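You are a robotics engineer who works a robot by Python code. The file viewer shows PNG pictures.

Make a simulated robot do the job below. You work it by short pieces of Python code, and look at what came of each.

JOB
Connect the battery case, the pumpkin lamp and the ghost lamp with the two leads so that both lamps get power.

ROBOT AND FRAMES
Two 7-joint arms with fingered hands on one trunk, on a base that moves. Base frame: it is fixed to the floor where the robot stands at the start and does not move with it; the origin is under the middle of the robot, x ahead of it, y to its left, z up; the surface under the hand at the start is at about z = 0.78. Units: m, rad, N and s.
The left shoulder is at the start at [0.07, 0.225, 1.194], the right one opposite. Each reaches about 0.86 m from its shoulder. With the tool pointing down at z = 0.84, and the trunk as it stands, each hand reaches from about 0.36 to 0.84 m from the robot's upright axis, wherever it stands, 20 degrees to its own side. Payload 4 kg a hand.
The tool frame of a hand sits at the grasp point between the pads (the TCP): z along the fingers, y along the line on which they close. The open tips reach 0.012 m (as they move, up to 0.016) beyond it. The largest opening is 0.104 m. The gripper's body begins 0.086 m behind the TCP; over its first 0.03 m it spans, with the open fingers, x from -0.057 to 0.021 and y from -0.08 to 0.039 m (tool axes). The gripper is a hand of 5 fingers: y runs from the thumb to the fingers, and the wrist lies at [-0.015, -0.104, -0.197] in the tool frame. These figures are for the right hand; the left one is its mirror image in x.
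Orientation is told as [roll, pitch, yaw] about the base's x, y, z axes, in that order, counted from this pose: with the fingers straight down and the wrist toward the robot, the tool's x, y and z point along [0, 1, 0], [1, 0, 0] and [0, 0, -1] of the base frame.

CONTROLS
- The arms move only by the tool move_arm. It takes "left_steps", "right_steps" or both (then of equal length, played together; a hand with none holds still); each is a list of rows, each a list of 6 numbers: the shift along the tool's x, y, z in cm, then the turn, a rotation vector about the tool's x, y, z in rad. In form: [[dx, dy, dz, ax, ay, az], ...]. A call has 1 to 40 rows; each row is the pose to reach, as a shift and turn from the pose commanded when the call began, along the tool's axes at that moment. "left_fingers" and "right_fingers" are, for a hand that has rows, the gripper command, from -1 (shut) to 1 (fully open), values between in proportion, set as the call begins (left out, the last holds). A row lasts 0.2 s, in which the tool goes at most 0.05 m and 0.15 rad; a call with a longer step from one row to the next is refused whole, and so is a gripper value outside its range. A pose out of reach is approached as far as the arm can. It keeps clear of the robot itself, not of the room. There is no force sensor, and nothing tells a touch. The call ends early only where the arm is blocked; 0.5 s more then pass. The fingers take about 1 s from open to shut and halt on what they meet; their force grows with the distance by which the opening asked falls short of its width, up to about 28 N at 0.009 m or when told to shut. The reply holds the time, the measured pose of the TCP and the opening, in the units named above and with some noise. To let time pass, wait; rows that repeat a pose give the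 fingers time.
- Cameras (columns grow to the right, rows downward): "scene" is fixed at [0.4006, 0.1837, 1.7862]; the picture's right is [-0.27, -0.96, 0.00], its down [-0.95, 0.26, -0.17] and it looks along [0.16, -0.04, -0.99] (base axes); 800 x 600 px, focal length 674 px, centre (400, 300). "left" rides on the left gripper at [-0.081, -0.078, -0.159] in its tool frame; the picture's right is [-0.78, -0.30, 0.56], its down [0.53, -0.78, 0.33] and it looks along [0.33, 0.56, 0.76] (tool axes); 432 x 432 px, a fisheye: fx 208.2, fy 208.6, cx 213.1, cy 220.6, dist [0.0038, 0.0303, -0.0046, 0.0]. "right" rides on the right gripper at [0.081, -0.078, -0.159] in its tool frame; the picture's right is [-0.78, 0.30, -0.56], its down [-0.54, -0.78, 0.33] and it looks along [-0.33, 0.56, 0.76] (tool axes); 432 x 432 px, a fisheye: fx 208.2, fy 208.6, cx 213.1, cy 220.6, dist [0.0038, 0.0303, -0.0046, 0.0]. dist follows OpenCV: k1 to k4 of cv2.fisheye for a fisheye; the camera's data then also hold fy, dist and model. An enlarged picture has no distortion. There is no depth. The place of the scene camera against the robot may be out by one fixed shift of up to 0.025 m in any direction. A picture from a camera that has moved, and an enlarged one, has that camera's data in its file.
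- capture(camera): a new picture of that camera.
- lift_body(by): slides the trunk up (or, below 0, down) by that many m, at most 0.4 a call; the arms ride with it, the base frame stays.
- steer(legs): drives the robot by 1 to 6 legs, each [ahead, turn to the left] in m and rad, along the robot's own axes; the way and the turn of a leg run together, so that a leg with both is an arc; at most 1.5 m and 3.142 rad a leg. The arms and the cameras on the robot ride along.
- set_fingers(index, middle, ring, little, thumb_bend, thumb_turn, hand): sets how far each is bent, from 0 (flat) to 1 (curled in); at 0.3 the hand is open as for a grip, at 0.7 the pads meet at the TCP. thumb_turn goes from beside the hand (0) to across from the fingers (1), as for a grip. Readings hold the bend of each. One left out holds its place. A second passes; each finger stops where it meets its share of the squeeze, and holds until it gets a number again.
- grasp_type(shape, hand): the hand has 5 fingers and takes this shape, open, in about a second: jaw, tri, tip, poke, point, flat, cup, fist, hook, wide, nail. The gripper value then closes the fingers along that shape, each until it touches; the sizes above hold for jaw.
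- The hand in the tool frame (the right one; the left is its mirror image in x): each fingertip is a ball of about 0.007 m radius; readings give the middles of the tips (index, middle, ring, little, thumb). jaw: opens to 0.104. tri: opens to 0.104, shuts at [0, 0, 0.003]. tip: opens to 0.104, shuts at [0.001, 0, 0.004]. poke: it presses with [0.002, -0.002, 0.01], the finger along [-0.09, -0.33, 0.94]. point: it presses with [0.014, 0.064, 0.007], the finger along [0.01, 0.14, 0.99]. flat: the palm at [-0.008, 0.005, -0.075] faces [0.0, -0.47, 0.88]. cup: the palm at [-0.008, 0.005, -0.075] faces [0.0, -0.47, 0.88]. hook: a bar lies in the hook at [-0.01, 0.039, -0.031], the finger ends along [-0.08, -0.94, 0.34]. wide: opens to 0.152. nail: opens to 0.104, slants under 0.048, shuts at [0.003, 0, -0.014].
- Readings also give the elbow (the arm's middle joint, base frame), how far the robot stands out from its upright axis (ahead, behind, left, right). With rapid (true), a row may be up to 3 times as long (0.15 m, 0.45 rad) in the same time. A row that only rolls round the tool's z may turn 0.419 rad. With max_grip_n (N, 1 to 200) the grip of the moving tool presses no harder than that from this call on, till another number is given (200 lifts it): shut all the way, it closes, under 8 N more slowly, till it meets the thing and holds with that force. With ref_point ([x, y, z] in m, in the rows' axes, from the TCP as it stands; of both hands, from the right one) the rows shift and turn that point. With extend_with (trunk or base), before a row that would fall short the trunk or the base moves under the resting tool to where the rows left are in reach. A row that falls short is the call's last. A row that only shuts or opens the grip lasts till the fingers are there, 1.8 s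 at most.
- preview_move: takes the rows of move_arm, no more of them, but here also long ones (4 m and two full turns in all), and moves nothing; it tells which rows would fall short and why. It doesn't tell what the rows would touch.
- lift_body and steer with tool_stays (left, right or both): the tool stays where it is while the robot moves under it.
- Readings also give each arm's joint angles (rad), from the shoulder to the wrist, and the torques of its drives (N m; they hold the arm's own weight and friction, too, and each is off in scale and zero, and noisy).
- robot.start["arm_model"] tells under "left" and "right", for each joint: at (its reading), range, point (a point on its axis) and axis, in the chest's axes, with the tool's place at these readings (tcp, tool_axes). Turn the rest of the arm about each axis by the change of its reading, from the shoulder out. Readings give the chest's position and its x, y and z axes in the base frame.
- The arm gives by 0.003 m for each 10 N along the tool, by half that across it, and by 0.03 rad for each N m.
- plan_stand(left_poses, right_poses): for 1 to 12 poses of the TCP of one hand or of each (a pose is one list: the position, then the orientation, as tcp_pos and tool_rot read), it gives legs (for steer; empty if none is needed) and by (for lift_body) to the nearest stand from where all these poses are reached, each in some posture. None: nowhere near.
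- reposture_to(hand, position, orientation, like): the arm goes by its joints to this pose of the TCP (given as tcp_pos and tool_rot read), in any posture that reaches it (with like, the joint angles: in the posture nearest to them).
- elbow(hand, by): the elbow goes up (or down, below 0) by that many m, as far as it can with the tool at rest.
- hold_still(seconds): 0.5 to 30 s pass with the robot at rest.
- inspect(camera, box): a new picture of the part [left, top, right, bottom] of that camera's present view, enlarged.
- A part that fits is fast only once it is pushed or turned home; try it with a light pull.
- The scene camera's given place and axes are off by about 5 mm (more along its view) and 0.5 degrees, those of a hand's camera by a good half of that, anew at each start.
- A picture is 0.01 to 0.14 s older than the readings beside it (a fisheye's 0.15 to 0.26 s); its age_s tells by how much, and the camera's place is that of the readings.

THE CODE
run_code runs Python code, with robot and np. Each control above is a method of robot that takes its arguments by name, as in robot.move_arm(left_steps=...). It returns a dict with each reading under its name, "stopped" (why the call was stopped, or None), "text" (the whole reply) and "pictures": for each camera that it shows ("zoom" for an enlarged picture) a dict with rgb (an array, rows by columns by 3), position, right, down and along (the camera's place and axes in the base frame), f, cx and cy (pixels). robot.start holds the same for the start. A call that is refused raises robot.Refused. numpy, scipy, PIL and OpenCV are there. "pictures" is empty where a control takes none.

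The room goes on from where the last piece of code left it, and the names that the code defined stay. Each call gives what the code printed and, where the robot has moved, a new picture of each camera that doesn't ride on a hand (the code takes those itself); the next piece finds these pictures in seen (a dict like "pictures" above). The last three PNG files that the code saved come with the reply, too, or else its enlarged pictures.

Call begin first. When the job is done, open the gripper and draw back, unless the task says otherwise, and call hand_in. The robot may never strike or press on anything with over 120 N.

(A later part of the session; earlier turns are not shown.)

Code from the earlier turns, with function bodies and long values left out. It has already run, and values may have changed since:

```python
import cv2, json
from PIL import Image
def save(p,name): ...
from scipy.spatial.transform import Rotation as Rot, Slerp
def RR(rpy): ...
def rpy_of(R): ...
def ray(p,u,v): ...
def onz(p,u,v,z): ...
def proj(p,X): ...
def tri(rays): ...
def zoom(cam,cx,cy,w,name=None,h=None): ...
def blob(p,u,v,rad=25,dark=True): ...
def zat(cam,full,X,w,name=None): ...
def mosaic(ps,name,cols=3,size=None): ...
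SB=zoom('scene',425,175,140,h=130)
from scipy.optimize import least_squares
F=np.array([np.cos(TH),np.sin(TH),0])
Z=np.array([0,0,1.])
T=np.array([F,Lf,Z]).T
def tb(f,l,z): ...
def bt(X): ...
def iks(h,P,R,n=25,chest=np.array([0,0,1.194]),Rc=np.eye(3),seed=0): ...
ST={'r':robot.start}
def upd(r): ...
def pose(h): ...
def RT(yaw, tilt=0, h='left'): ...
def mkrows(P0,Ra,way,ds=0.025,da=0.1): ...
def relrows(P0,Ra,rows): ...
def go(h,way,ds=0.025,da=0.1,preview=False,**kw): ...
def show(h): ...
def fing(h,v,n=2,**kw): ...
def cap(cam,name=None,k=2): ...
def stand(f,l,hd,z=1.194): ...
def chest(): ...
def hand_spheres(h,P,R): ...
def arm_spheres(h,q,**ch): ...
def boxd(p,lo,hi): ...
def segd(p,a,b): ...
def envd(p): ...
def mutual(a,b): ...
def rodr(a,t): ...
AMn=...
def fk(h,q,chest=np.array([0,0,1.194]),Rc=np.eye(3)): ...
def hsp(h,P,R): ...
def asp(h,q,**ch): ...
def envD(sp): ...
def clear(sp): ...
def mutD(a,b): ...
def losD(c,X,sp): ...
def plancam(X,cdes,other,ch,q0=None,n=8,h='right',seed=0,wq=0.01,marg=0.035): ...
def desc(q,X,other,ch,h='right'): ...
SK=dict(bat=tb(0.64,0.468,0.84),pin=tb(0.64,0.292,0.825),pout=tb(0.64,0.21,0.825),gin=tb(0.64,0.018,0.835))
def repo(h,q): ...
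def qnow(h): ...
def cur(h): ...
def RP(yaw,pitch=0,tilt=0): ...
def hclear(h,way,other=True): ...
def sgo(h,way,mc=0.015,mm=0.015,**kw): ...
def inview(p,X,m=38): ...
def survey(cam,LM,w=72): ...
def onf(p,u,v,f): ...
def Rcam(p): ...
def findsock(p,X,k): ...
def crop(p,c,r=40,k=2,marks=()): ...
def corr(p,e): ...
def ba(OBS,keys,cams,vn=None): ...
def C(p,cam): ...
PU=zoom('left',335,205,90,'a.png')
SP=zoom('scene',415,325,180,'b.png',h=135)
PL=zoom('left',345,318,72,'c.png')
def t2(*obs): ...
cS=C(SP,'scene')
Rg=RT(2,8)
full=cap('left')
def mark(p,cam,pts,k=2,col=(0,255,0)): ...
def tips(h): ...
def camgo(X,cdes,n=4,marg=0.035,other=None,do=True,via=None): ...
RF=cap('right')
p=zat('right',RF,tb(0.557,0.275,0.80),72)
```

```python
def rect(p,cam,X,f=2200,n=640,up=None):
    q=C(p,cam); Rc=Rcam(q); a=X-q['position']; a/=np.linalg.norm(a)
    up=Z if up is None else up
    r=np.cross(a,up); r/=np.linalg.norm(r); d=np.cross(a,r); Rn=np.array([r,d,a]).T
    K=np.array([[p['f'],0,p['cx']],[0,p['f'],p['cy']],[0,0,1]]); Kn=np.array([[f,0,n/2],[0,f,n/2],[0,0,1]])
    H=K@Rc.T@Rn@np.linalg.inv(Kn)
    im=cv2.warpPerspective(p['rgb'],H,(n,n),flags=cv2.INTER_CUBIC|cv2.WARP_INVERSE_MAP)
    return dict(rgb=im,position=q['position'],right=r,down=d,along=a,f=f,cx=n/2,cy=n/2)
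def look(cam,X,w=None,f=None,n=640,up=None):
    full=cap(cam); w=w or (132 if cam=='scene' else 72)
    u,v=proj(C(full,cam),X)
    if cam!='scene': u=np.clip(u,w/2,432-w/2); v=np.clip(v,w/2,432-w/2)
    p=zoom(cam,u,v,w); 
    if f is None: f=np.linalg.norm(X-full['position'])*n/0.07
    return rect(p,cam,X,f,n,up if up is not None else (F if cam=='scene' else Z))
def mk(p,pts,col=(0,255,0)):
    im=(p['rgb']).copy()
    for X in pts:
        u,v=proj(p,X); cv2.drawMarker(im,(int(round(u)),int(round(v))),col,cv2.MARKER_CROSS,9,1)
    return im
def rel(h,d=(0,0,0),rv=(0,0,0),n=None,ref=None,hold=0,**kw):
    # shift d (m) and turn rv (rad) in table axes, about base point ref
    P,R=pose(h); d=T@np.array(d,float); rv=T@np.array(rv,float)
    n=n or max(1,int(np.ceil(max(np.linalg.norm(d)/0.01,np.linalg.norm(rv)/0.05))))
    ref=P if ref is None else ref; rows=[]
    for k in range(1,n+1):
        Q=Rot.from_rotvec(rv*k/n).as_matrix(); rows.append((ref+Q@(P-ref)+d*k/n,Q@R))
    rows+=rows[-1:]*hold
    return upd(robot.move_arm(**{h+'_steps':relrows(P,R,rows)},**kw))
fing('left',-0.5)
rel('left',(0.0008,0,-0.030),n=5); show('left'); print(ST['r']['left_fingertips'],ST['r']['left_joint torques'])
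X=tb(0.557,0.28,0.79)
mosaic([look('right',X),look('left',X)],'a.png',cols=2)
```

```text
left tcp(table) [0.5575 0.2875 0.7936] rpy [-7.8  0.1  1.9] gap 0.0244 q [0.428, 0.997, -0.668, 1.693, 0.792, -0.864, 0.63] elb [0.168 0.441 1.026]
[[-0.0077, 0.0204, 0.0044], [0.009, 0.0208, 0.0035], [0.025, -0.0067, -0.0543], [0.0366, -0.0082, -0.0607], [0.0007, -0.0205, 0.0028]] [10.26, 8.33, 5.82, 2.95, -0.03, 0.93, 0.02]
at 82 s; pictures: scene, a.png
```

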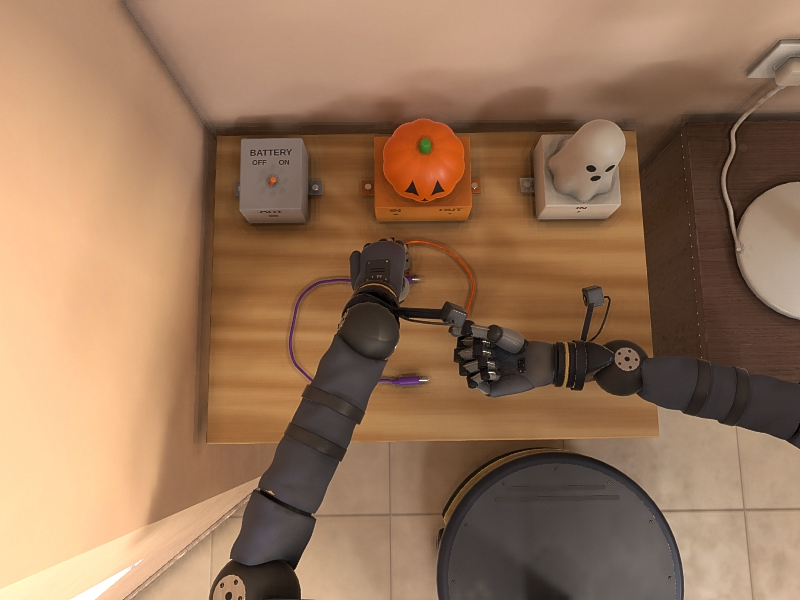

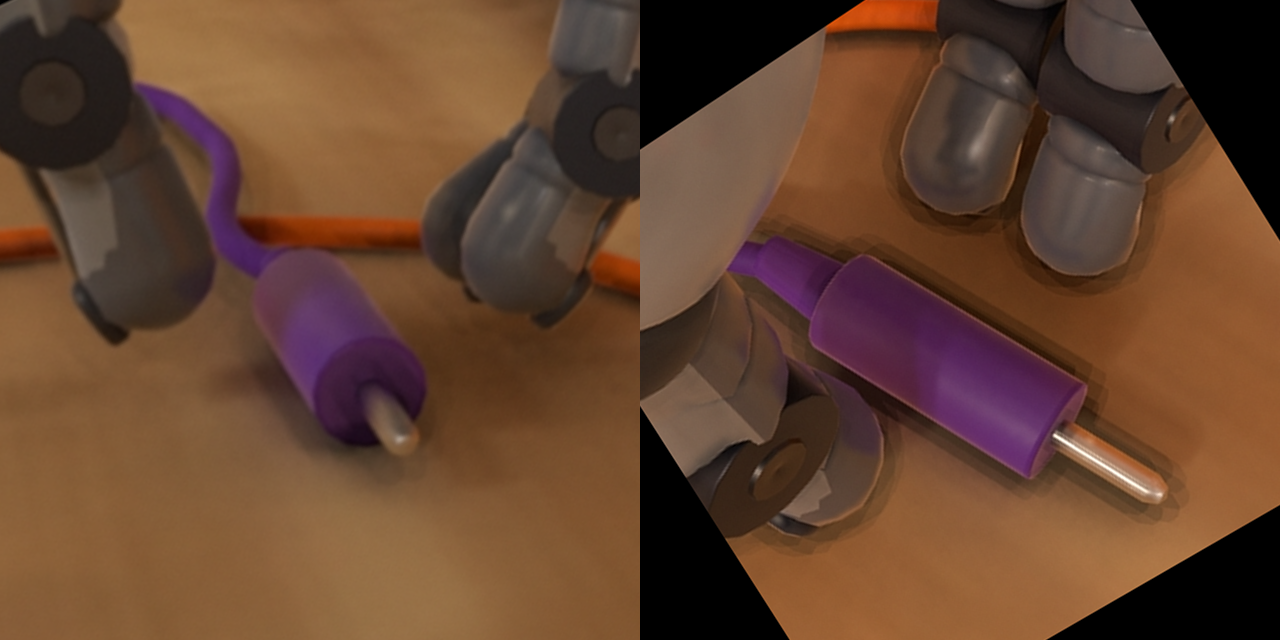

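```python
rel('left',(0,-0.0015,-0.002),n=2); show('left'); print(ST['r']['left_joint torques'])
r=fing('left',-1,n=3,max_grip_n=10); show('left'); print(r['left_fingertips'],r['left_bend'],r['left_joint torques'])
mosaic([look('right',X),look('left',X)],'a.png',cols=2)
```

```text
left tcp(table) [0.5582 0.2866 0.7925] rpy [-7.8  0.1  1.9] gap 0.0244 q [0.429, 0.99, -0.67, 1.688, 0.785, -0.864, 0.63] elb [0.168 0.445 1.025]
[10.7, 7.11, 5.01, 2.48, -0.06, 0.68, 0.11]
left tcp(table) [0.5577 0.2865 0.7927] rpy [-7.8  0.2  1.9] gap 0.0083 q [0.428, 0.99, -0.67, 1.689, 0.784, -0.864, 0.632] elb [0.168 0.445 1.025]
[[-0.0086, 0.0109, 0.0041], [0.0095, 0.0117, 0.0027], [0.0249, -0.006, -0.0631], [0.0366, -0.007, -0.0678], [0.0002, -0.0104, 0.0026]] [0.67, 0.67, 1.0, 1.0, 0.68, 1.0] [10.31, 7.9, 5.63, 2.7, -0.11, 0.69, 0.02]
at 85 s; pictures: scene, a.png
```

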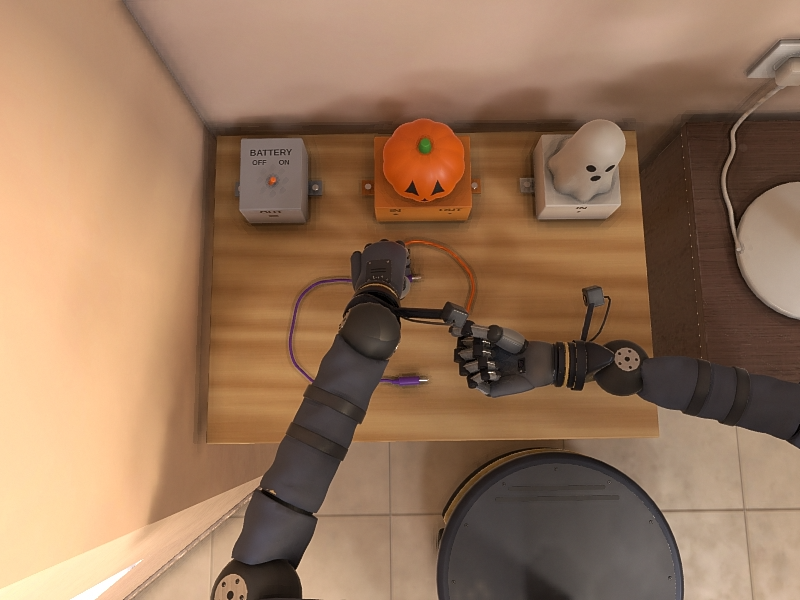

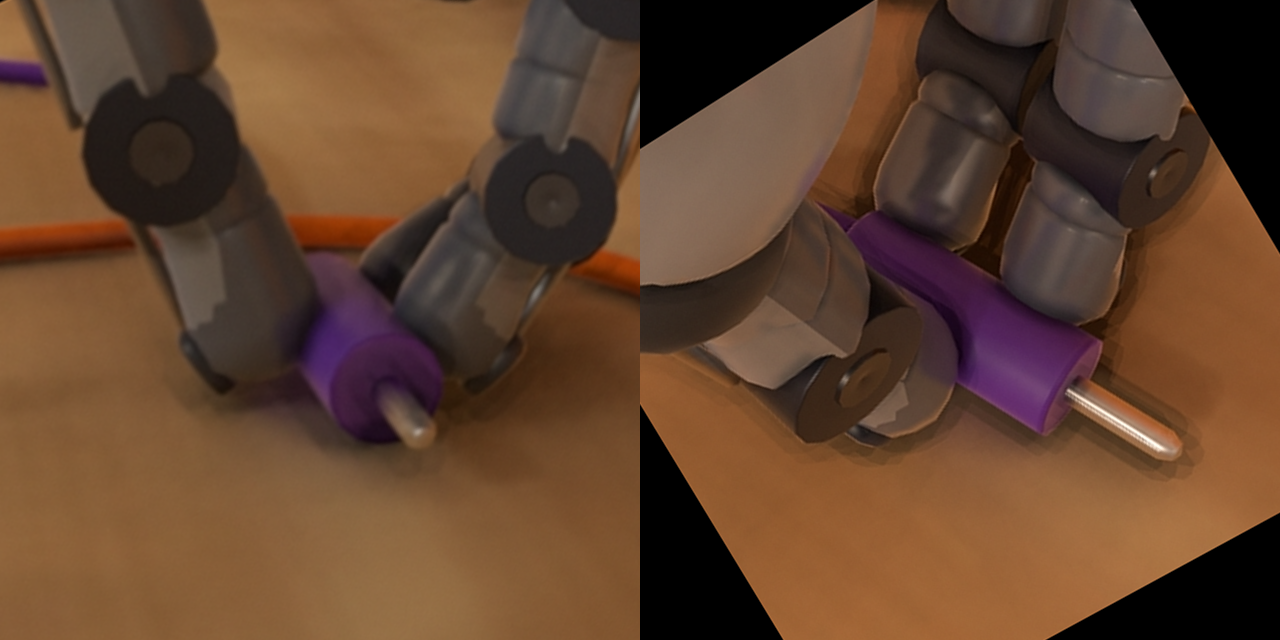

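```python
r=fing('left',-1,n=3,max_grip_n=22); show('left'); print(r['left_fingertips'],r['left_bend'])
rel('left',(0,0,0.015),n=4,hold=3); show('left');r=ST['r']; print(r['left_fingertips'],r['left_bend'])
X=tb(0.557,0.28,0.805)
mosaic([look('right',X),look('left',X)],'a.png',cols=2)
```

```text
left tcp(table) [0.5578 0.2867 0.7931] rpy [-7.8  0.1  1.9] gap 0.0063 q [0.428, 0.99, -0.67, 1.689, 0.785, -0.864, 0.632] elb [0.168 0.445 1.025]
[[-0.0083, 0.01, 0.0042], [0.0065, 0.0111, 0.0031], [0.0248, -0.0055, -0.0639], [0.0373, -0.0058, -0.0699], [-0.0016, -0.0094, 0.0032]] [0.68, 0.68, 1.0, 1.0, 0.68, 1.0]
left tcp(table) [0.5579 0.2856 0.8073] rpy [-7.8  0.2  1.9] gap 0.0 q [0.44, 1.005, -0.66, 1.719, 0.801, -0.895, 0.639] elb [0.168 0.446 1.028]
[[-0.0072, 0.0036, 0.0038], [0.0101, 0.0029, 0.0029], [0.0248, -0.0077, -0.0599], [0.0363, -0.008, -0.0667], [0.0011, 0.0008, 0.0014]] [0.7, 0.71, 0.99, 1.0, 0.71, 1.0]
at 87 s; pictures: scene, a.png
```

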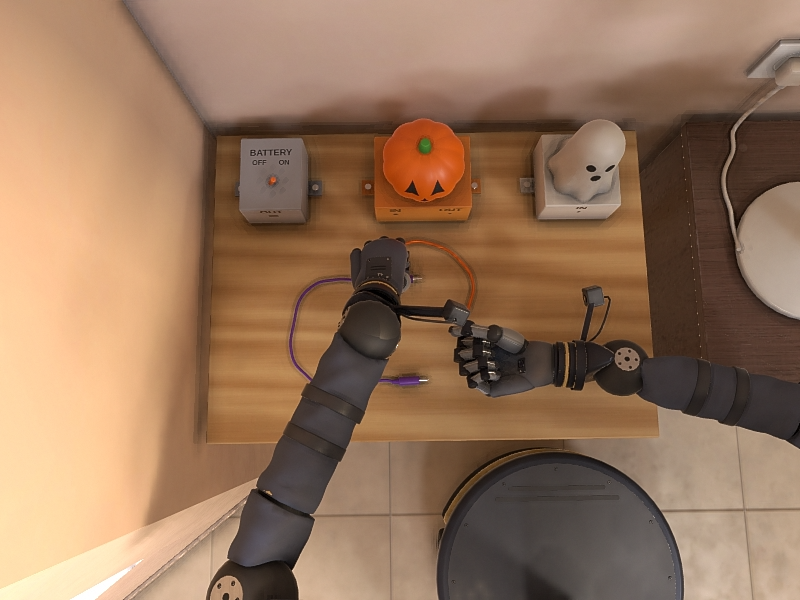

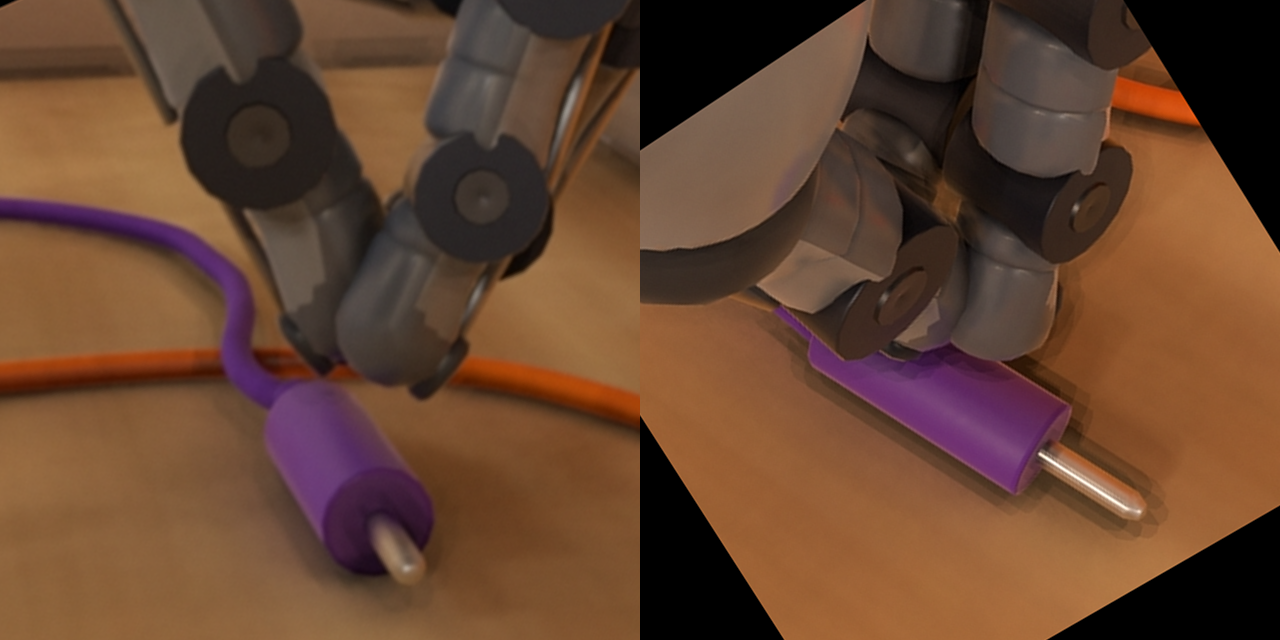

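```python
rel('left',(0,0,0.02),n=3,left_fingers=-0.5,max_grip_n=5)
upd(robot.grasp_type(shape='nail',hand='left'))
r=fing('left',-0.52,n=3); show('left'); print(r['left_fingertips'])
rel('left',(0,0,-0.03),n=4); show('left')
X=tb(0.557,0.28,0.797)
a,b=look('right',X),look('left',X)
mosaic([mk(a,tips('left')),mk(b,tips('left'))],'a.png',cols=2)
print([bt(t) for t in tips('left')])
```

```text
left tcp(table) [0.5572 0.286  0.8263] rpy [-7.8  0.2  1.9] gap 0.0241 q [0.461, 1.026, -0.646, 1.752, 0.826, -0.935, 0.642] elb [0.169 0.454 1.04 ]
[[-0.0018, 0.0201, -0.0133], [0.0086, -0.0035, -0.0465], [0.0249, -0.0067, -0.0564], [0.0365, -0.0077, -0.0621], [-0.0015, -0.0203, -0.0145]]
left tcp(table) [0.5566 0.2856 0.7984] rpy [-7.8  0.2  1.9] gap 0.0241 q [0.424, 0.997, -0.66, 1.705, 0.787, -0.878, 0.635] elb [0.167 0.446 1.026]
[array([0.5767, 0.2864, 0.8118]), array([0.5527, 0.3004, 0.8433]), array([0.5487, 0.3176, 0.85  ]), array([0.5476, 0.33  , 0.855 ]), array([0.5363, 0.2855, 0.813 ])]
at 93 s; pictures: scene, a.png
```

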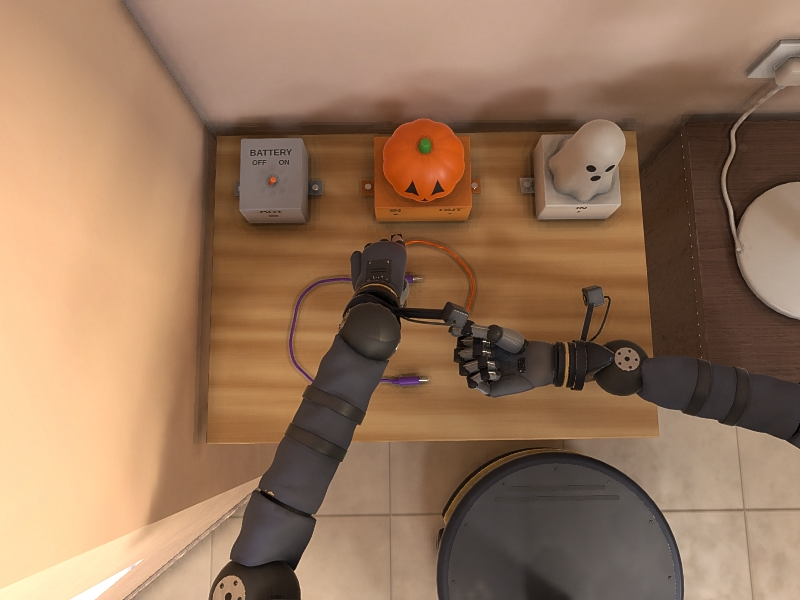

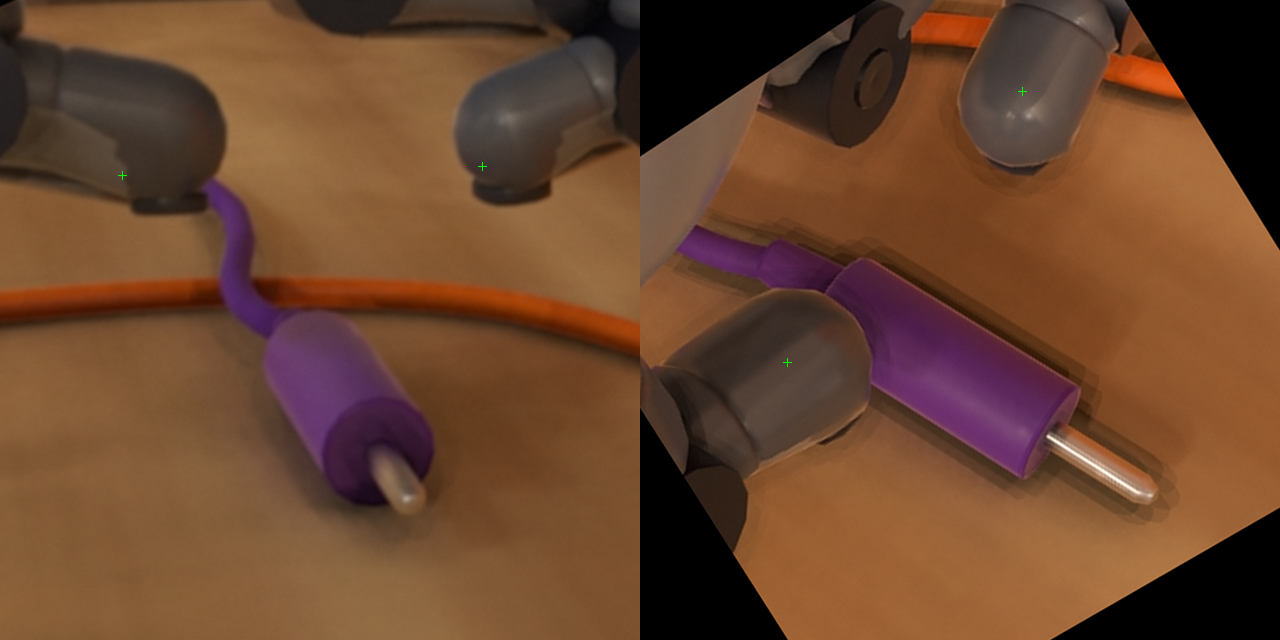

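```python
rel('left',(0.0008,0.0,-0.021),n=4); show('left'); print(ST['r']['left_joint torques'])
X=tb(0.557,0.28,0.79)
a=look('right',X)
rel('left',(0,0.0,-0.003),n=2); show('left'); print(ST['r']['left_joint torques'])
b,c=look('right',X),look('left',X)
mosaic([a,b,c],'a.png',cols=3)
print([bt(t) for t in tips('left')])
```

```text
left tcp(table) [0.5579 0.2855 0.7763] rpy [-7.8  0.   1.9] gap 0.0241 q [0.408, 0.965, -0.674, 1.656, 0.766, -0.834, 0.62] elb [0.166 0.438 1.017]
[10.6, 7.72, 5.95, 3.45, -0.15, 1.04, 0.06]
left tcp(table) [0.559  0.2855 0.7753] rpy [-7.8  0.1  2. ] gap 0.0241 q [0.408, 0.96, -0.675, 1.649, 0.761, -0.831, 0.62] elb [0.168 0.44  1.014]
[10.38, 7.34, 5.41, 3.64, -0.1, 0.99, 0.1]
[array([0.5791, 0.2863, 0.7887]), array([0.5551, 0.3002, 0.8202]), array([0.551 , 0.3175, 0.8269]), array([0.5499, 0.3298, 0.8319]), array([0.5387, 0.2853, 0.7899])]
at 94 s; pictures: scene, a.png
```

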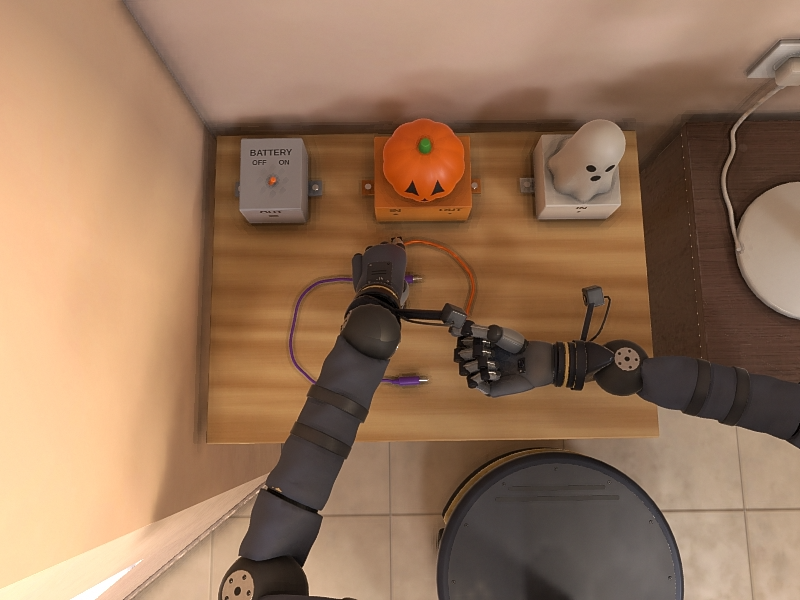

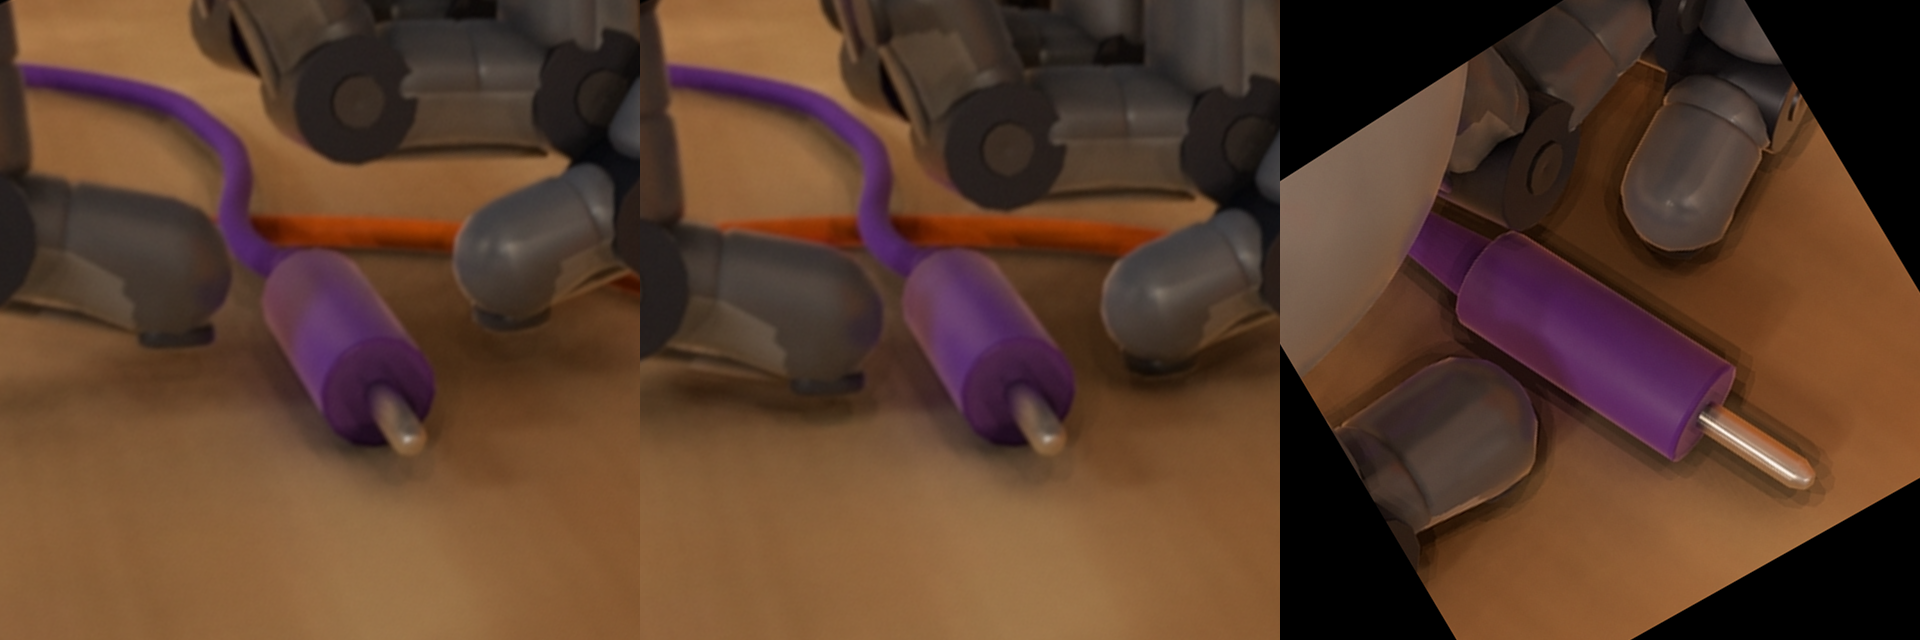

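```python
def still(t=0.5): return upd(robot.hold_still(seconds=t))
still(); a=look('right',X); show('left'); print(ST['r']['left_joint torques'])
rel('left',(0,0.0,-0.0015),n=2); still(); show('left'); print(ST['r']['left_joint torques'],ST['r']['left_fingertips'])
b=look('right',X)
rel('left',(0,0.0,-0.001),n=2); still(); show('left'); print(ST['r']['left_joint torques'],ST['r']['left_fingertips'])
c=look('right',X)
mosaic([a,b,c],'a.png',cols=3)
```

```text
left tcp(table) [0.5588 0.2853 0.7754] rpy [-7.8  0.1  2. ] gap 0.0241 q [0.408, 0.96, -0.674, 1.649, 0.761, -0.831, 0.62] elb [0.168 0.44  1.014]
[10.58, 7.7, 5.72, 3.21, -0.05, 0.88, 0.05]
left tcp(table) [0.558  0.2863 0.7732] rpy [-7.8  0.1  2. ] gap 0.0252 q [0.407, 0.96, -0.675, 1.646, 0.761, -0.829, 0.618] elb [0.167 0.441 1.016]
[10.77, 6.98, 5.05, 2.11, -0.04, 0.64, 0.04] [[-0.0018, 0.019, -0.015], [0.0086, -0.0035, -0.0465], [0.0249, -0.007, -0.0555], [0.0365, -0.0077, -0.0621], [-0.0015, -0.0203, -0.0145]]
left tcp(table) [0.5577 0.2869 0.7723] rpy [-7.8  0.1  2. ] gap 0.0252 q [0.407, 0.958, -0.675, 1.644, 0.761, -0.827, 0.618] elb [0.168 0.438 1.017]
[9.65, 7.7, 4.61, 2.54, 0.0, 0.58, -0.03] [[-0.0031, 0.0193, -0.0138], [0.0086, -0.0035, -0.0465], [0.0249, -0.007, -0.0555], [0.0365, -0.0077, -0.0621], [-0.0033, -0.021, -0.0145]]
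at 98 s; pictures: scene, a.png
```

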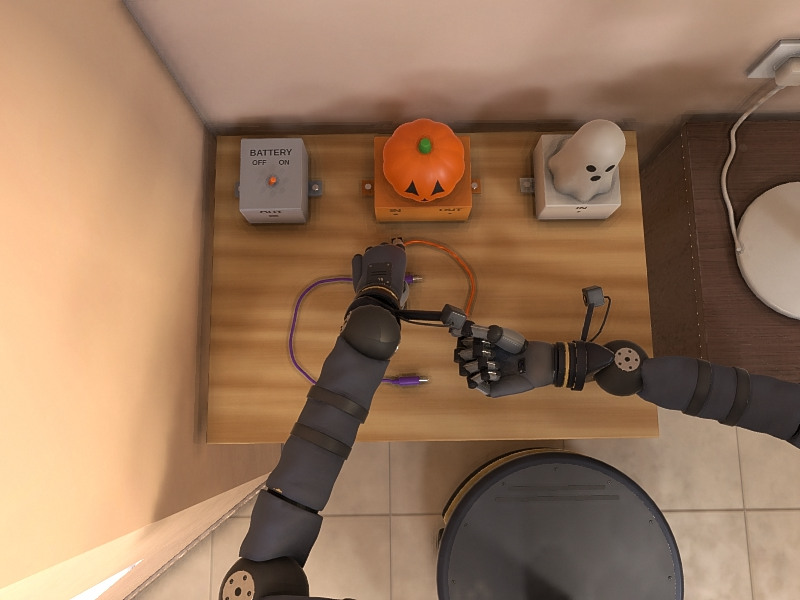

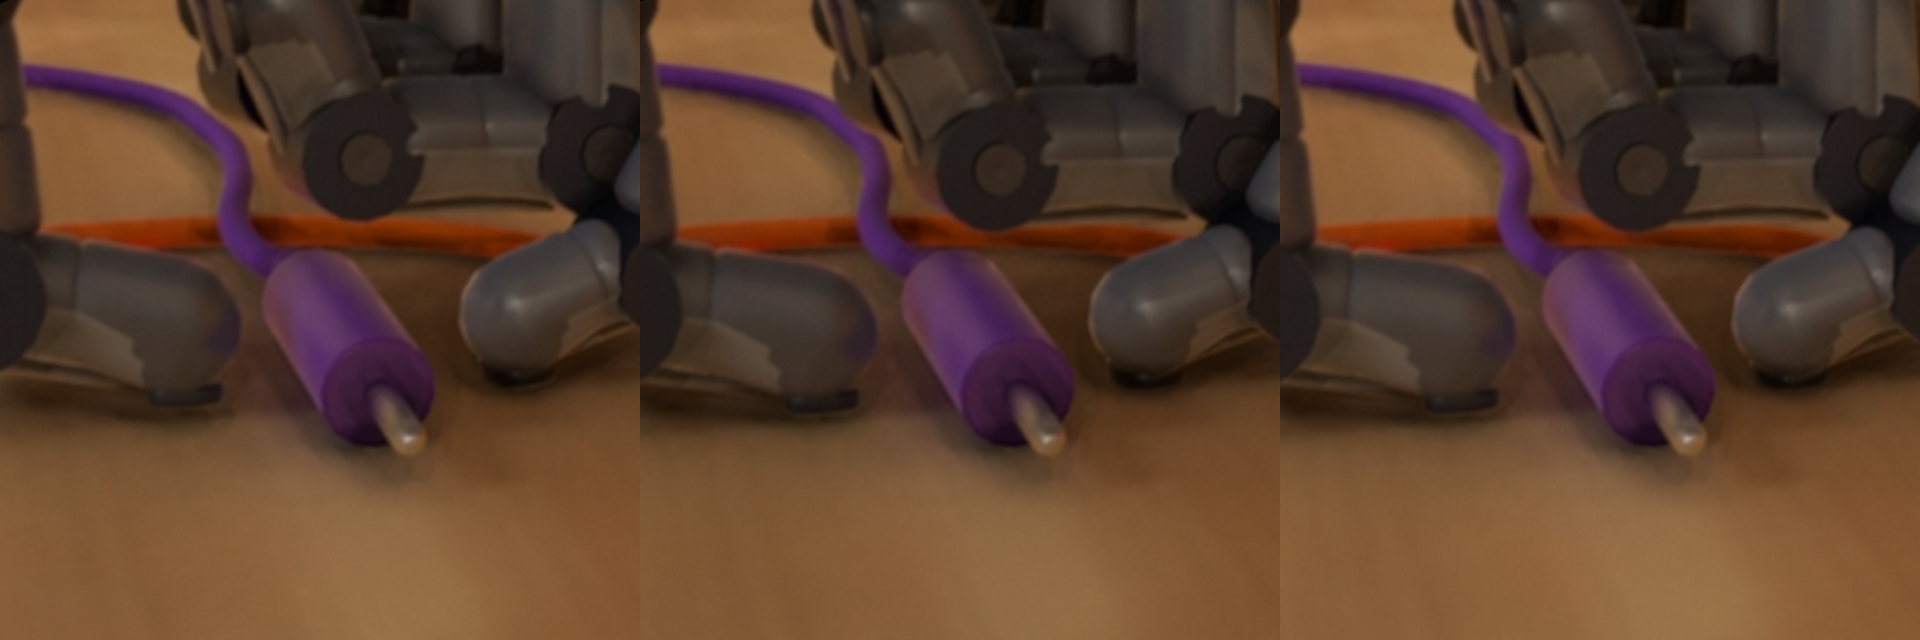

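```python
r=fing('left',-1,n=1,max_grip_n=5); still(); show('left'); print(r['left_fingertips'],r['left_bend'])
a=look('right',X)
rel('left',(0,0,0.016),n=2); still(1.0); show('left'); print(ST['r']['left_fingertips'])
X2=tb(0.557,0.28,0.80)
mosaic([a,look('right',X2),look('left',X2)],'a.png',cols=3)
```

```text
left tcp(table) [0.5581 0.2868 0.7721] rpy [-7.8  0.   2. ] gap 0.0092 q [0.407, 0.958, -0.675, 1.644, 0.759, -0.826, 0.618] elb [0.167 0.438 1.013]
[[-0.0046, 0.012, -0.0141], [0.0086, -0.0035, -0.0465], [0.0249, -0.007, -0.0555], [0.0365, -0.0077, -0.0621], [-0.0032, -0.0152, -0.0153]] [0.74, 0.93, 0.95, 0.96, 0.5, 1.0]
left tcp(table) [0.5586 0.2869 0.787 ] rpy [-7.8  0.1  2. ] gap 0.0073 q [0.419, 0.977, -0.665, 1.676, 0.778, -0.857, 0.623] elb [0.169 0.442 1.021]
[[-0.0041, 0.0089, -0.0141], [0.0088, -0.0024, -0.057], [0.026, -0.0059, -0.0632], [0.037, -0.0056, -0.0698], [-0.0037, -0.0136, -0.0148]]
at 101 s; pictures: scene, a.png
```

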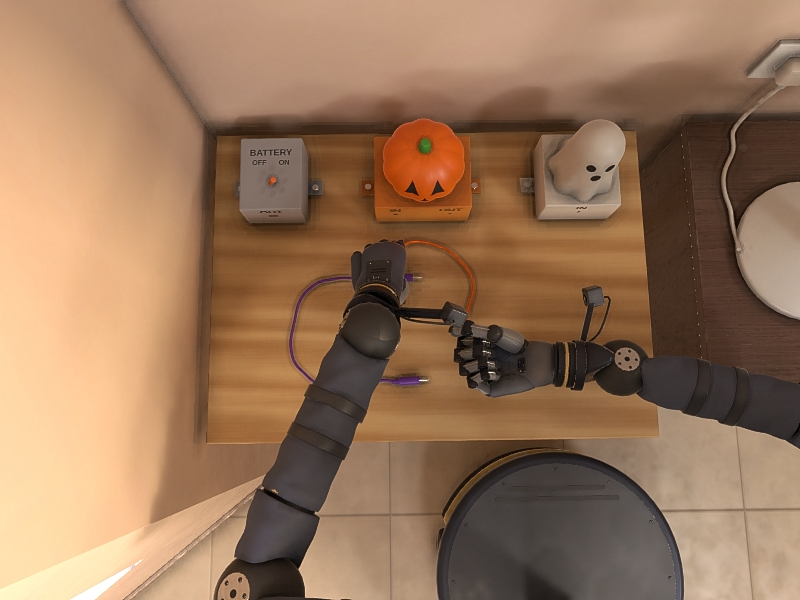

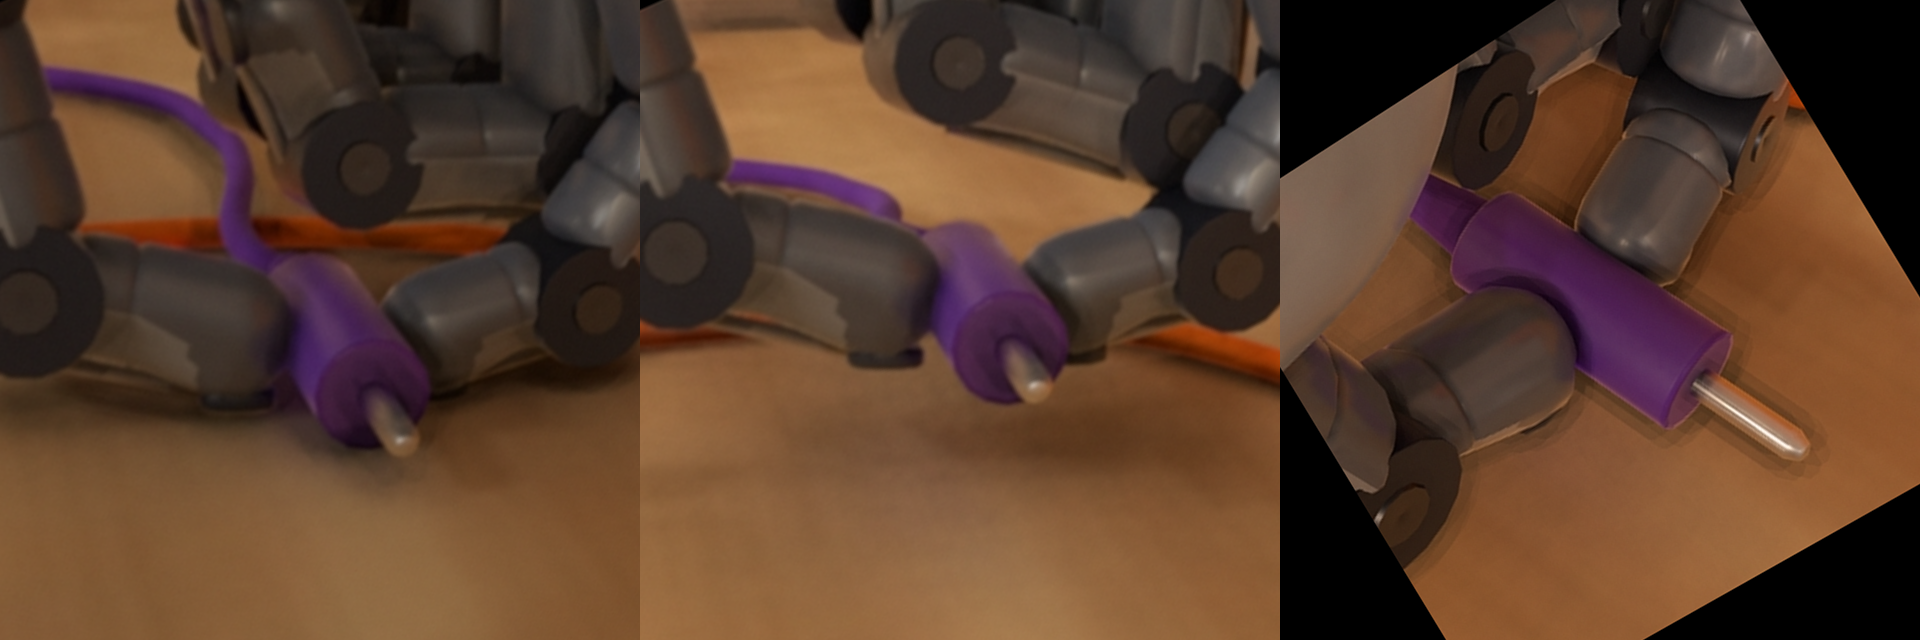

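```python
ims=[]
def pr(): r=ST['r']; print(r['clock'],r['left_finger_gap'],r['left_fingertips'][0],r['left_fingertips'][4],r['left_bend'])
still(5); pr(); ims+=[look('right',X2,n=480)]; l=[look('left',X2,n=480)]
fing('left',-1,n=2,max_grip_n=10); still(3); pr(); ims+=[look('right',X2,n=480)]; l+=[look('left',X2,n=480)]
fing('left',-1,n=2,max_grip_n=15); still(3); pr(); ims+=[look('right',X2,n=480)]; l+=[look('left',X2,n=480)]
mosaic(ims+l,'a.png',cols=3)
```

```text
105.7 0.0073 [-0.0041, 0.0089, -0.0141] [-0.0037, -0.0136, -0.0148] [0.75, 1.0, 1.0, 1.0, 0.5, 1.0]
109.4 0.0063 [-0.0041, 0.0089, -0.0141] [-0.003, -0.0133, -0.0149] [0.75, 1.0, 1.0, 1.0, 0.5, 1.0]
113.1 0.0046 [-0.0041, 0.0079, -0.0125] [-0.0029, -0.0133, -0.0151] [0.75, 1.0, 1.0, 1.0, 0.5, 1.0]
at 113 s; pictures: scene, a.png
```

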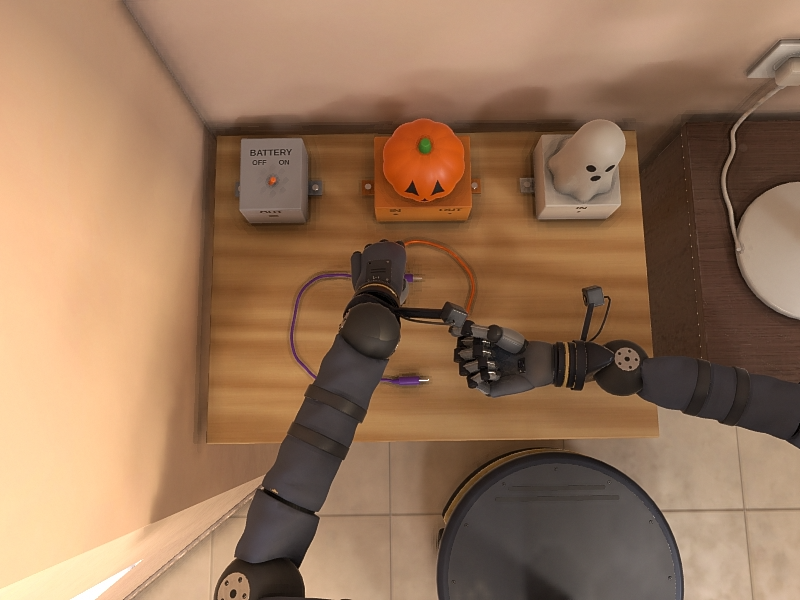

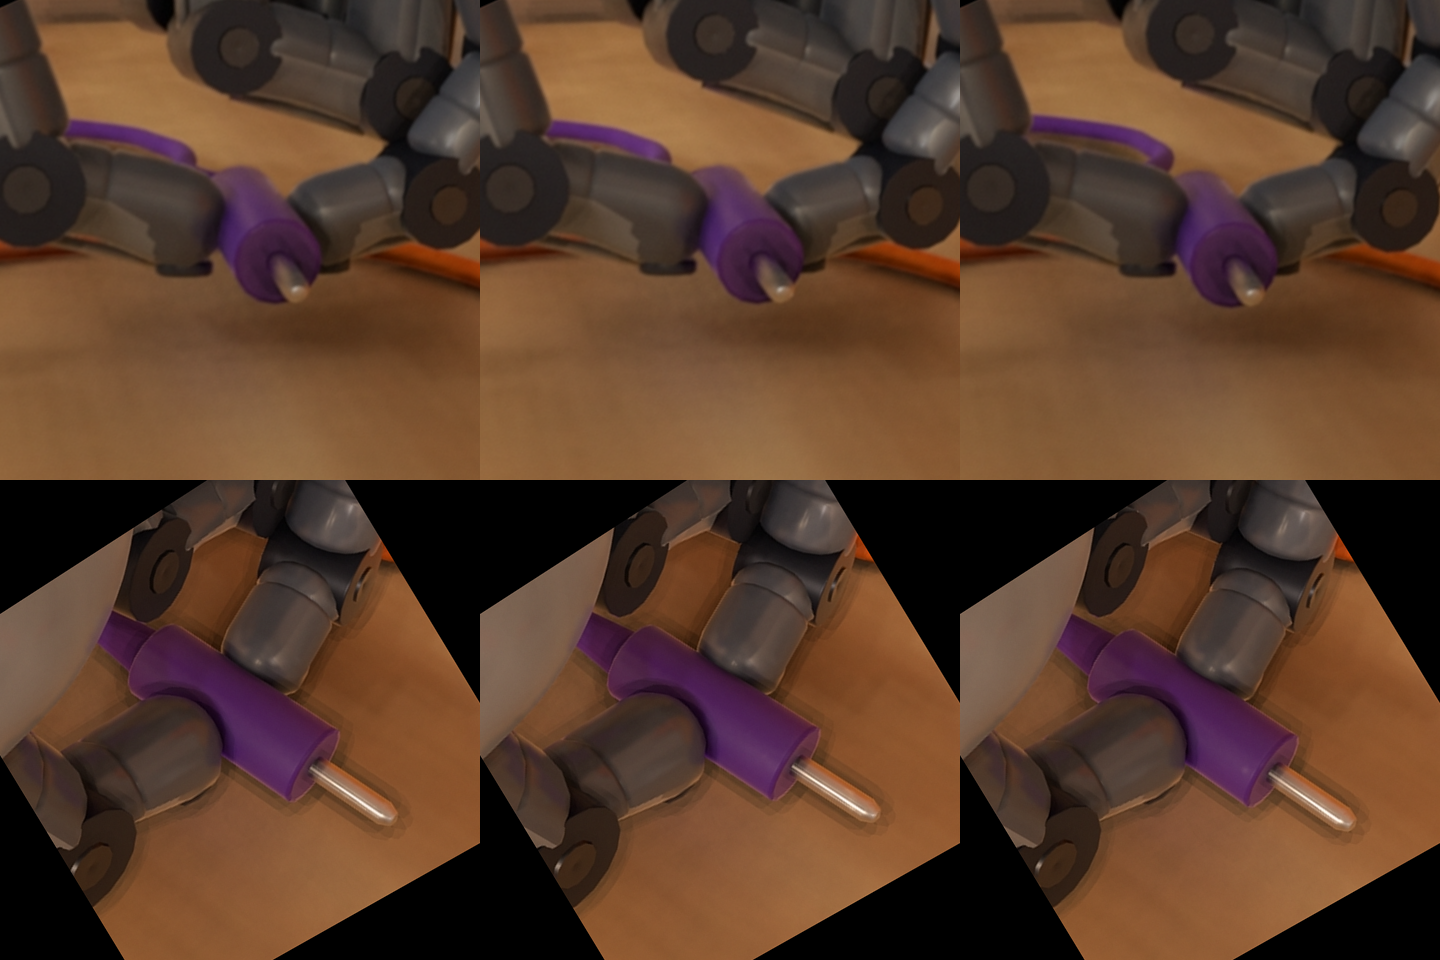

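```python
def ikn(h,P,R,q0=None):
    q0=qnow(h) if q0 is None else q0; rg=AMn[h]['rg']; ch=chest()
    def res(q):
        p,r,_=fk(h,q,**ch); return np.r_[(p-P)*5,Rot.from_matrix(r@R.T).as_rotvec(),(q-q0)*0.003,np.maximum(0,0.3-np.minimum(q-rg[:,0],rg[:,1]-q))*0.03]
    return least_squares(res,np.clip(q0,rg[:,0]+1e-3,rg[:,1]-1e-3),bounds=(rg[:,0],rg[:,1])).x
def Rx(deg): return Rot.from_rotvec(F*np.radians(deg)).as_matrix()
PINCH=np.array([-0.0035,-0.002,-0.013])
def tcp_for(Xp,R): return Xp-R@PINCH
Ri=Rx(8)@RT(90,8); print('wrist offset',bt(Ri@np.array([0.015,-0.104,-0.197])))
Pi=tcp_for(SK['pout']-0.06*F,Ri)
way=[(pose('left')[0]+[0,0,0.045],pose('left')[1]),(tcp_for(tb(0.565,0.25,0.845),RT(50,8)),RT(50,8)),(Pi,Ri)]
print(go('left',way,preview=True)['text'])
q=qnow('left')
for P,R in mkrows(*pose('left'),way,da=0.3,ds=0.05): q=ikn('left',P,R,q)
print(q.round(2),clear(asp('left',q,**chest())[0]))
sgo('right',[(pose('right')[0]+tb(-0.05,-0.12,0.03),pose('right')[1])]); show('right')
print(hclear('left',way))
```

```text
wrist offset [-0.0423 -0.1298  0.1766]
every row is in reach
left fingertips at the last pose, as now bent (base frame): [[0.626, 0.065, 0.822], [0.603, 0.054, 0.864], [0.586, 0.055, 0.867], [0.574, 0.057, 0.87], [0.619, 0.045, 0.821]]
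[ 1.37  0.45 -1.92  1.37  0.95 -1.72  2.67] (0.024, 'table', 7)
right tcp(table) [0.4015 0.103  0.9413] rpy [-154.1   55.7  105.8] gap 0.096 q [0.787, 0.497, -1.515, 1.85, -0.569, 0.112, -1.515] elb [ 0.288 -0.412  0.982]
((0.023, 'pbox', 5), np.float64(0.054))
at 115 s; pictures: scene
```

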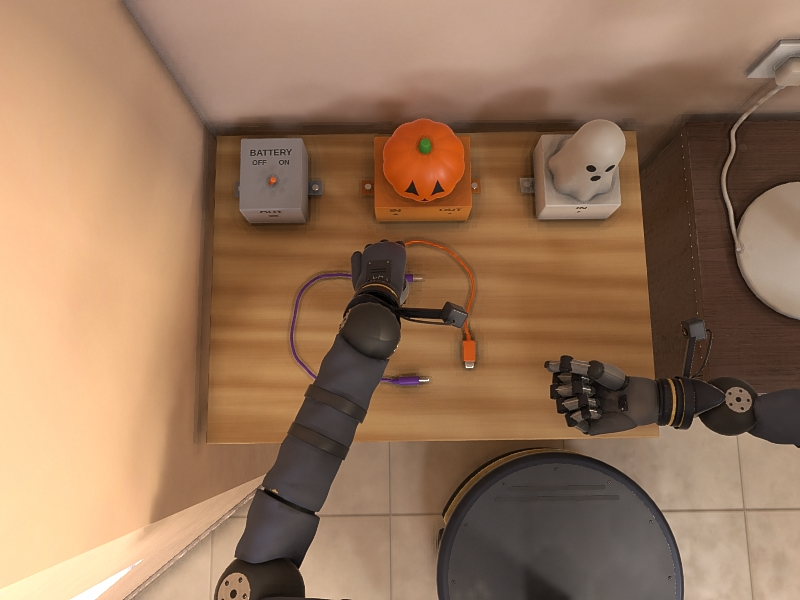

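```python
sgo('left',way,ds=0.012,da=0.07); still(); show('left'); pr()
Xo=SK['pout']
oth=np.r_[cur('left'),hsp('left',pose('left')[0]+0.035*F,pose('left')[1])]
camgo(Xo-0.01*F,Xo+tb(-0.12,-0.19,0.05),other=oth,marg=0.03)
a=look('right',Xo-0.015*F); b=look('left',Xo-0.015*F); mosaic([mk(a,[Xo]),mk(b,[Xo])],'a.png',cols=2)
```

```text
left tcp(table) [0.5874 0.2154 0.8066] rpy [-8.3 -8.  89.8] gap 0.0046 q [0.672, 0.283, -0.738, 1.367, -0.159, -2.004, 1.986] elb [0.286 0.253 0.952]
121.3 0.0046 [-0.0041, 0.0079, -0.0125] [-0.0029, -0.0133, -0.0151] [0.75, 1.0, 1.0, 1.0, 0.5, 1.0]
0.0343   q [ 0.76  0.18 -1.39  1.37 -1.13  0.35 -0.86] cam [ 0.525 -0.008  0.851] tcp [0.48 0.18 0.87] wr [ 0.43 -0.04  0.9 ] elb [ 0.3  -0.31  0.96] v [-0.65 -0.14  0.75] (0.025, 'table', 5) mut 0.026 los -0.006
((0.025, 'table', 5), np.float64(-0.004))
Traceback (most recent call last):
  File "code38", line 5, in <module>
    camgo(Xo-0.01*F,Xo+tb(-0.12,-0.19,0.05),other=oth,marg=0.03)
    ~~~~~^^^^^^^^^^^^^^^^^^^^^^^^^^^^^^^^^^^^^^^^^^^^^^^^^^^^^^^
  File "code28", line 7, in camgo
    if do: sgo('right',way); upd(robot.hold_still(seconds=0.5)); show('right'); print(clear(cur('right')),mutD(cur('right'),cur('left')).min().round(3))
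           ~~~^^^^^^^^^^^^^
  File "code20", line 13, in sgo
    if b[0]<mc or m<mm: raise Exception('clearance %s %s'%(b,m))
                        ^^^^^^^^^^^^^^^^^^^^^^^^^^^^^^^^^^^^^^^^
Exception: clearance (0.025, 'table', 5) -0.004
at 121 s; pictures: scene
```

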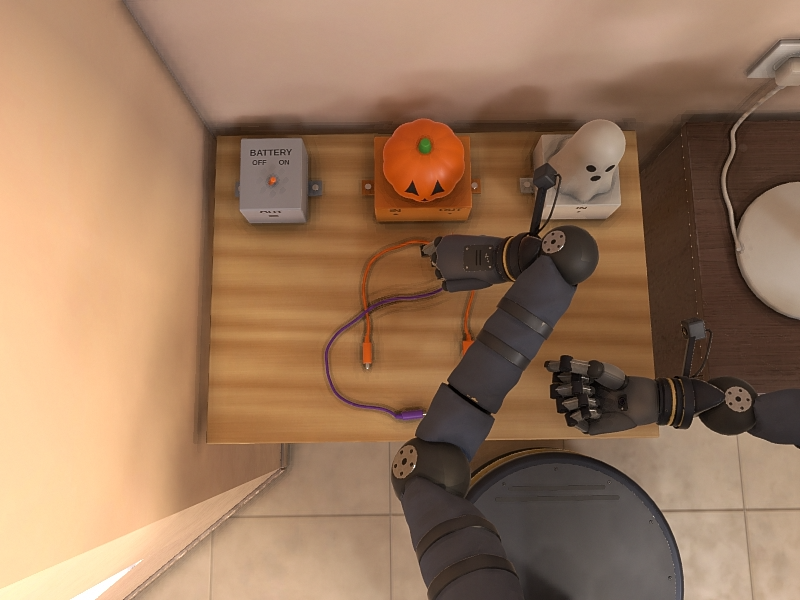

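```python
upd(robot.elbow(hand='left',by=0.13)); still(); show('left'); pr()
oth=np.r_[cur('left'),hsp('left',pose('left')[0]+0.035*F,pose('left')[1])]
camgo(Xo-0.01*F,Xo+tb(-0.12,-0.19,0.05),other=oth,marg=0.03)
a=look('right',Xo-0.015*F); b=look('left',Xo-0.015*F); mosaic([mk(a,[Xo]),mk(b,[Xo])],'a.png',cols=2)
```

```text
left tcp(table) [0.5874 0.2156 0.8066] rpy [-8.3 -8.  89.8] gap 0.0047 q [0.672, 0.283, -0.738, 1.367, -0.159, -2.004, 1.986] elb [0.286 0.253 0.952]
125.2 0.0047 [-0.0041, 0.0079, -0.0125] [-0.0029, -0.0133, -0.0151] [0.75, 1.0, 1.0, 1.0, 0.5, 1.0]
0.0359   q [ 0.76  0.19 -1.38  1.37 -1.13  0.36 -0.87] cam [ 0.527 -0.011  0.852] tcp [0.48 0.18 0.87] wr [ 0.44 -0.04  0.9 ] elb [ 0.3  -0.32  0.96] v [-0.64 -0.15  0.76] (0.025, 'table', 5) mut 0.025 los -0.006
((0.025, 'table', 5), np.float64(-0.003))
Traceback (most recent call last):
  File "code39", line 4, in <module>
    camgo(Xo-0.01*F,Xo+tb(-0.12,-0.19,0.05),other=oth,marg=0.03)
    ~~~~~^^^^^^^^^^^^^^^^^^^^^^^^^^^^^^^^^^^^^^^^^^^^^^^^^^^^^^^
  File "code28", line 7, in camgo
    if do: sgo('right',way); upd(robot.hold_still(seconds=0.5)); show('right'); print(clear(cur('right')),mutD(cur('right'),cur('left')).min().round(3))
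           ~~~^^^^^^^^^^^^^
  File "code20", line 13, in sgo
    if b[0]<mc or m<mm: raise Exception('clearance %s %s'%(b,m))
                        ^^^^^^^^^^^^^^^^^^^^^^^^^^^^^^^^^^^^^^^^
Exception: clearance (0.025, 'table', 5) -0.003
at 125 s; pictures: scene
```

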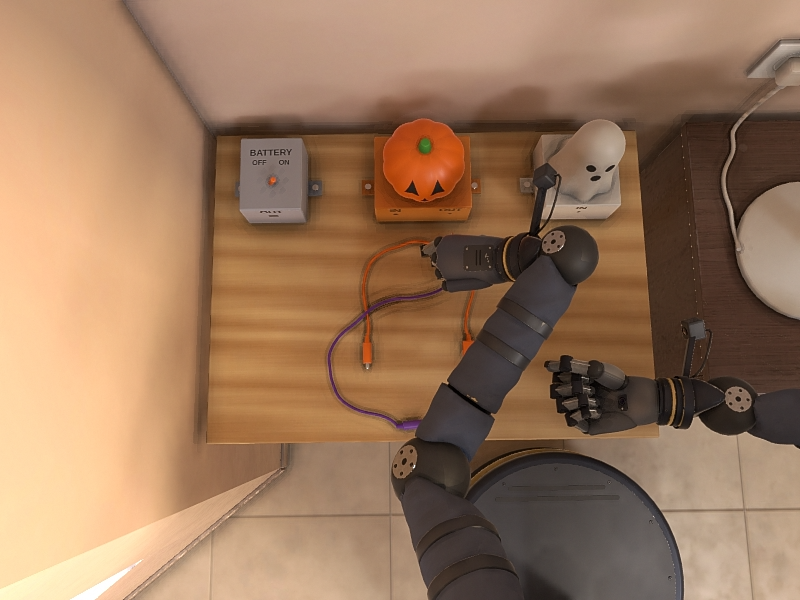

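```python
go('left',[(tcp_for(tb(0.575,0.26,0.90),RT(45,8)),RT(45,8)),(tcp_for(tb(0.575,0.32,0.93),RT(-10,8)),RT(-10,8))],ds=0.03,da=0.14)
a=cap('scene'); b=cap('left'); show('left'); pr()
still(2); c=cap('left'); mosaic([b,c],'a.png',cols=2,size=648)
```

```text
left tcp(table) [0.5772 0.3221 0.9175] rpy [-8.1  0.2 -9.8] gap 0.0046 q [0.581, 1.042, -0.468, 1.653, 1.176, -1.115, 0.18] elb [0.183 0.457 1.059]
129.5 0.0046 [-0.0045, 0.008, -0.0134] [-0.0029, -0.0133, -0.0151] [0.75, 1.0, 1.0, 1.0, 0.5, 1.0]
at 132 s; pictures: scene, a.png
```

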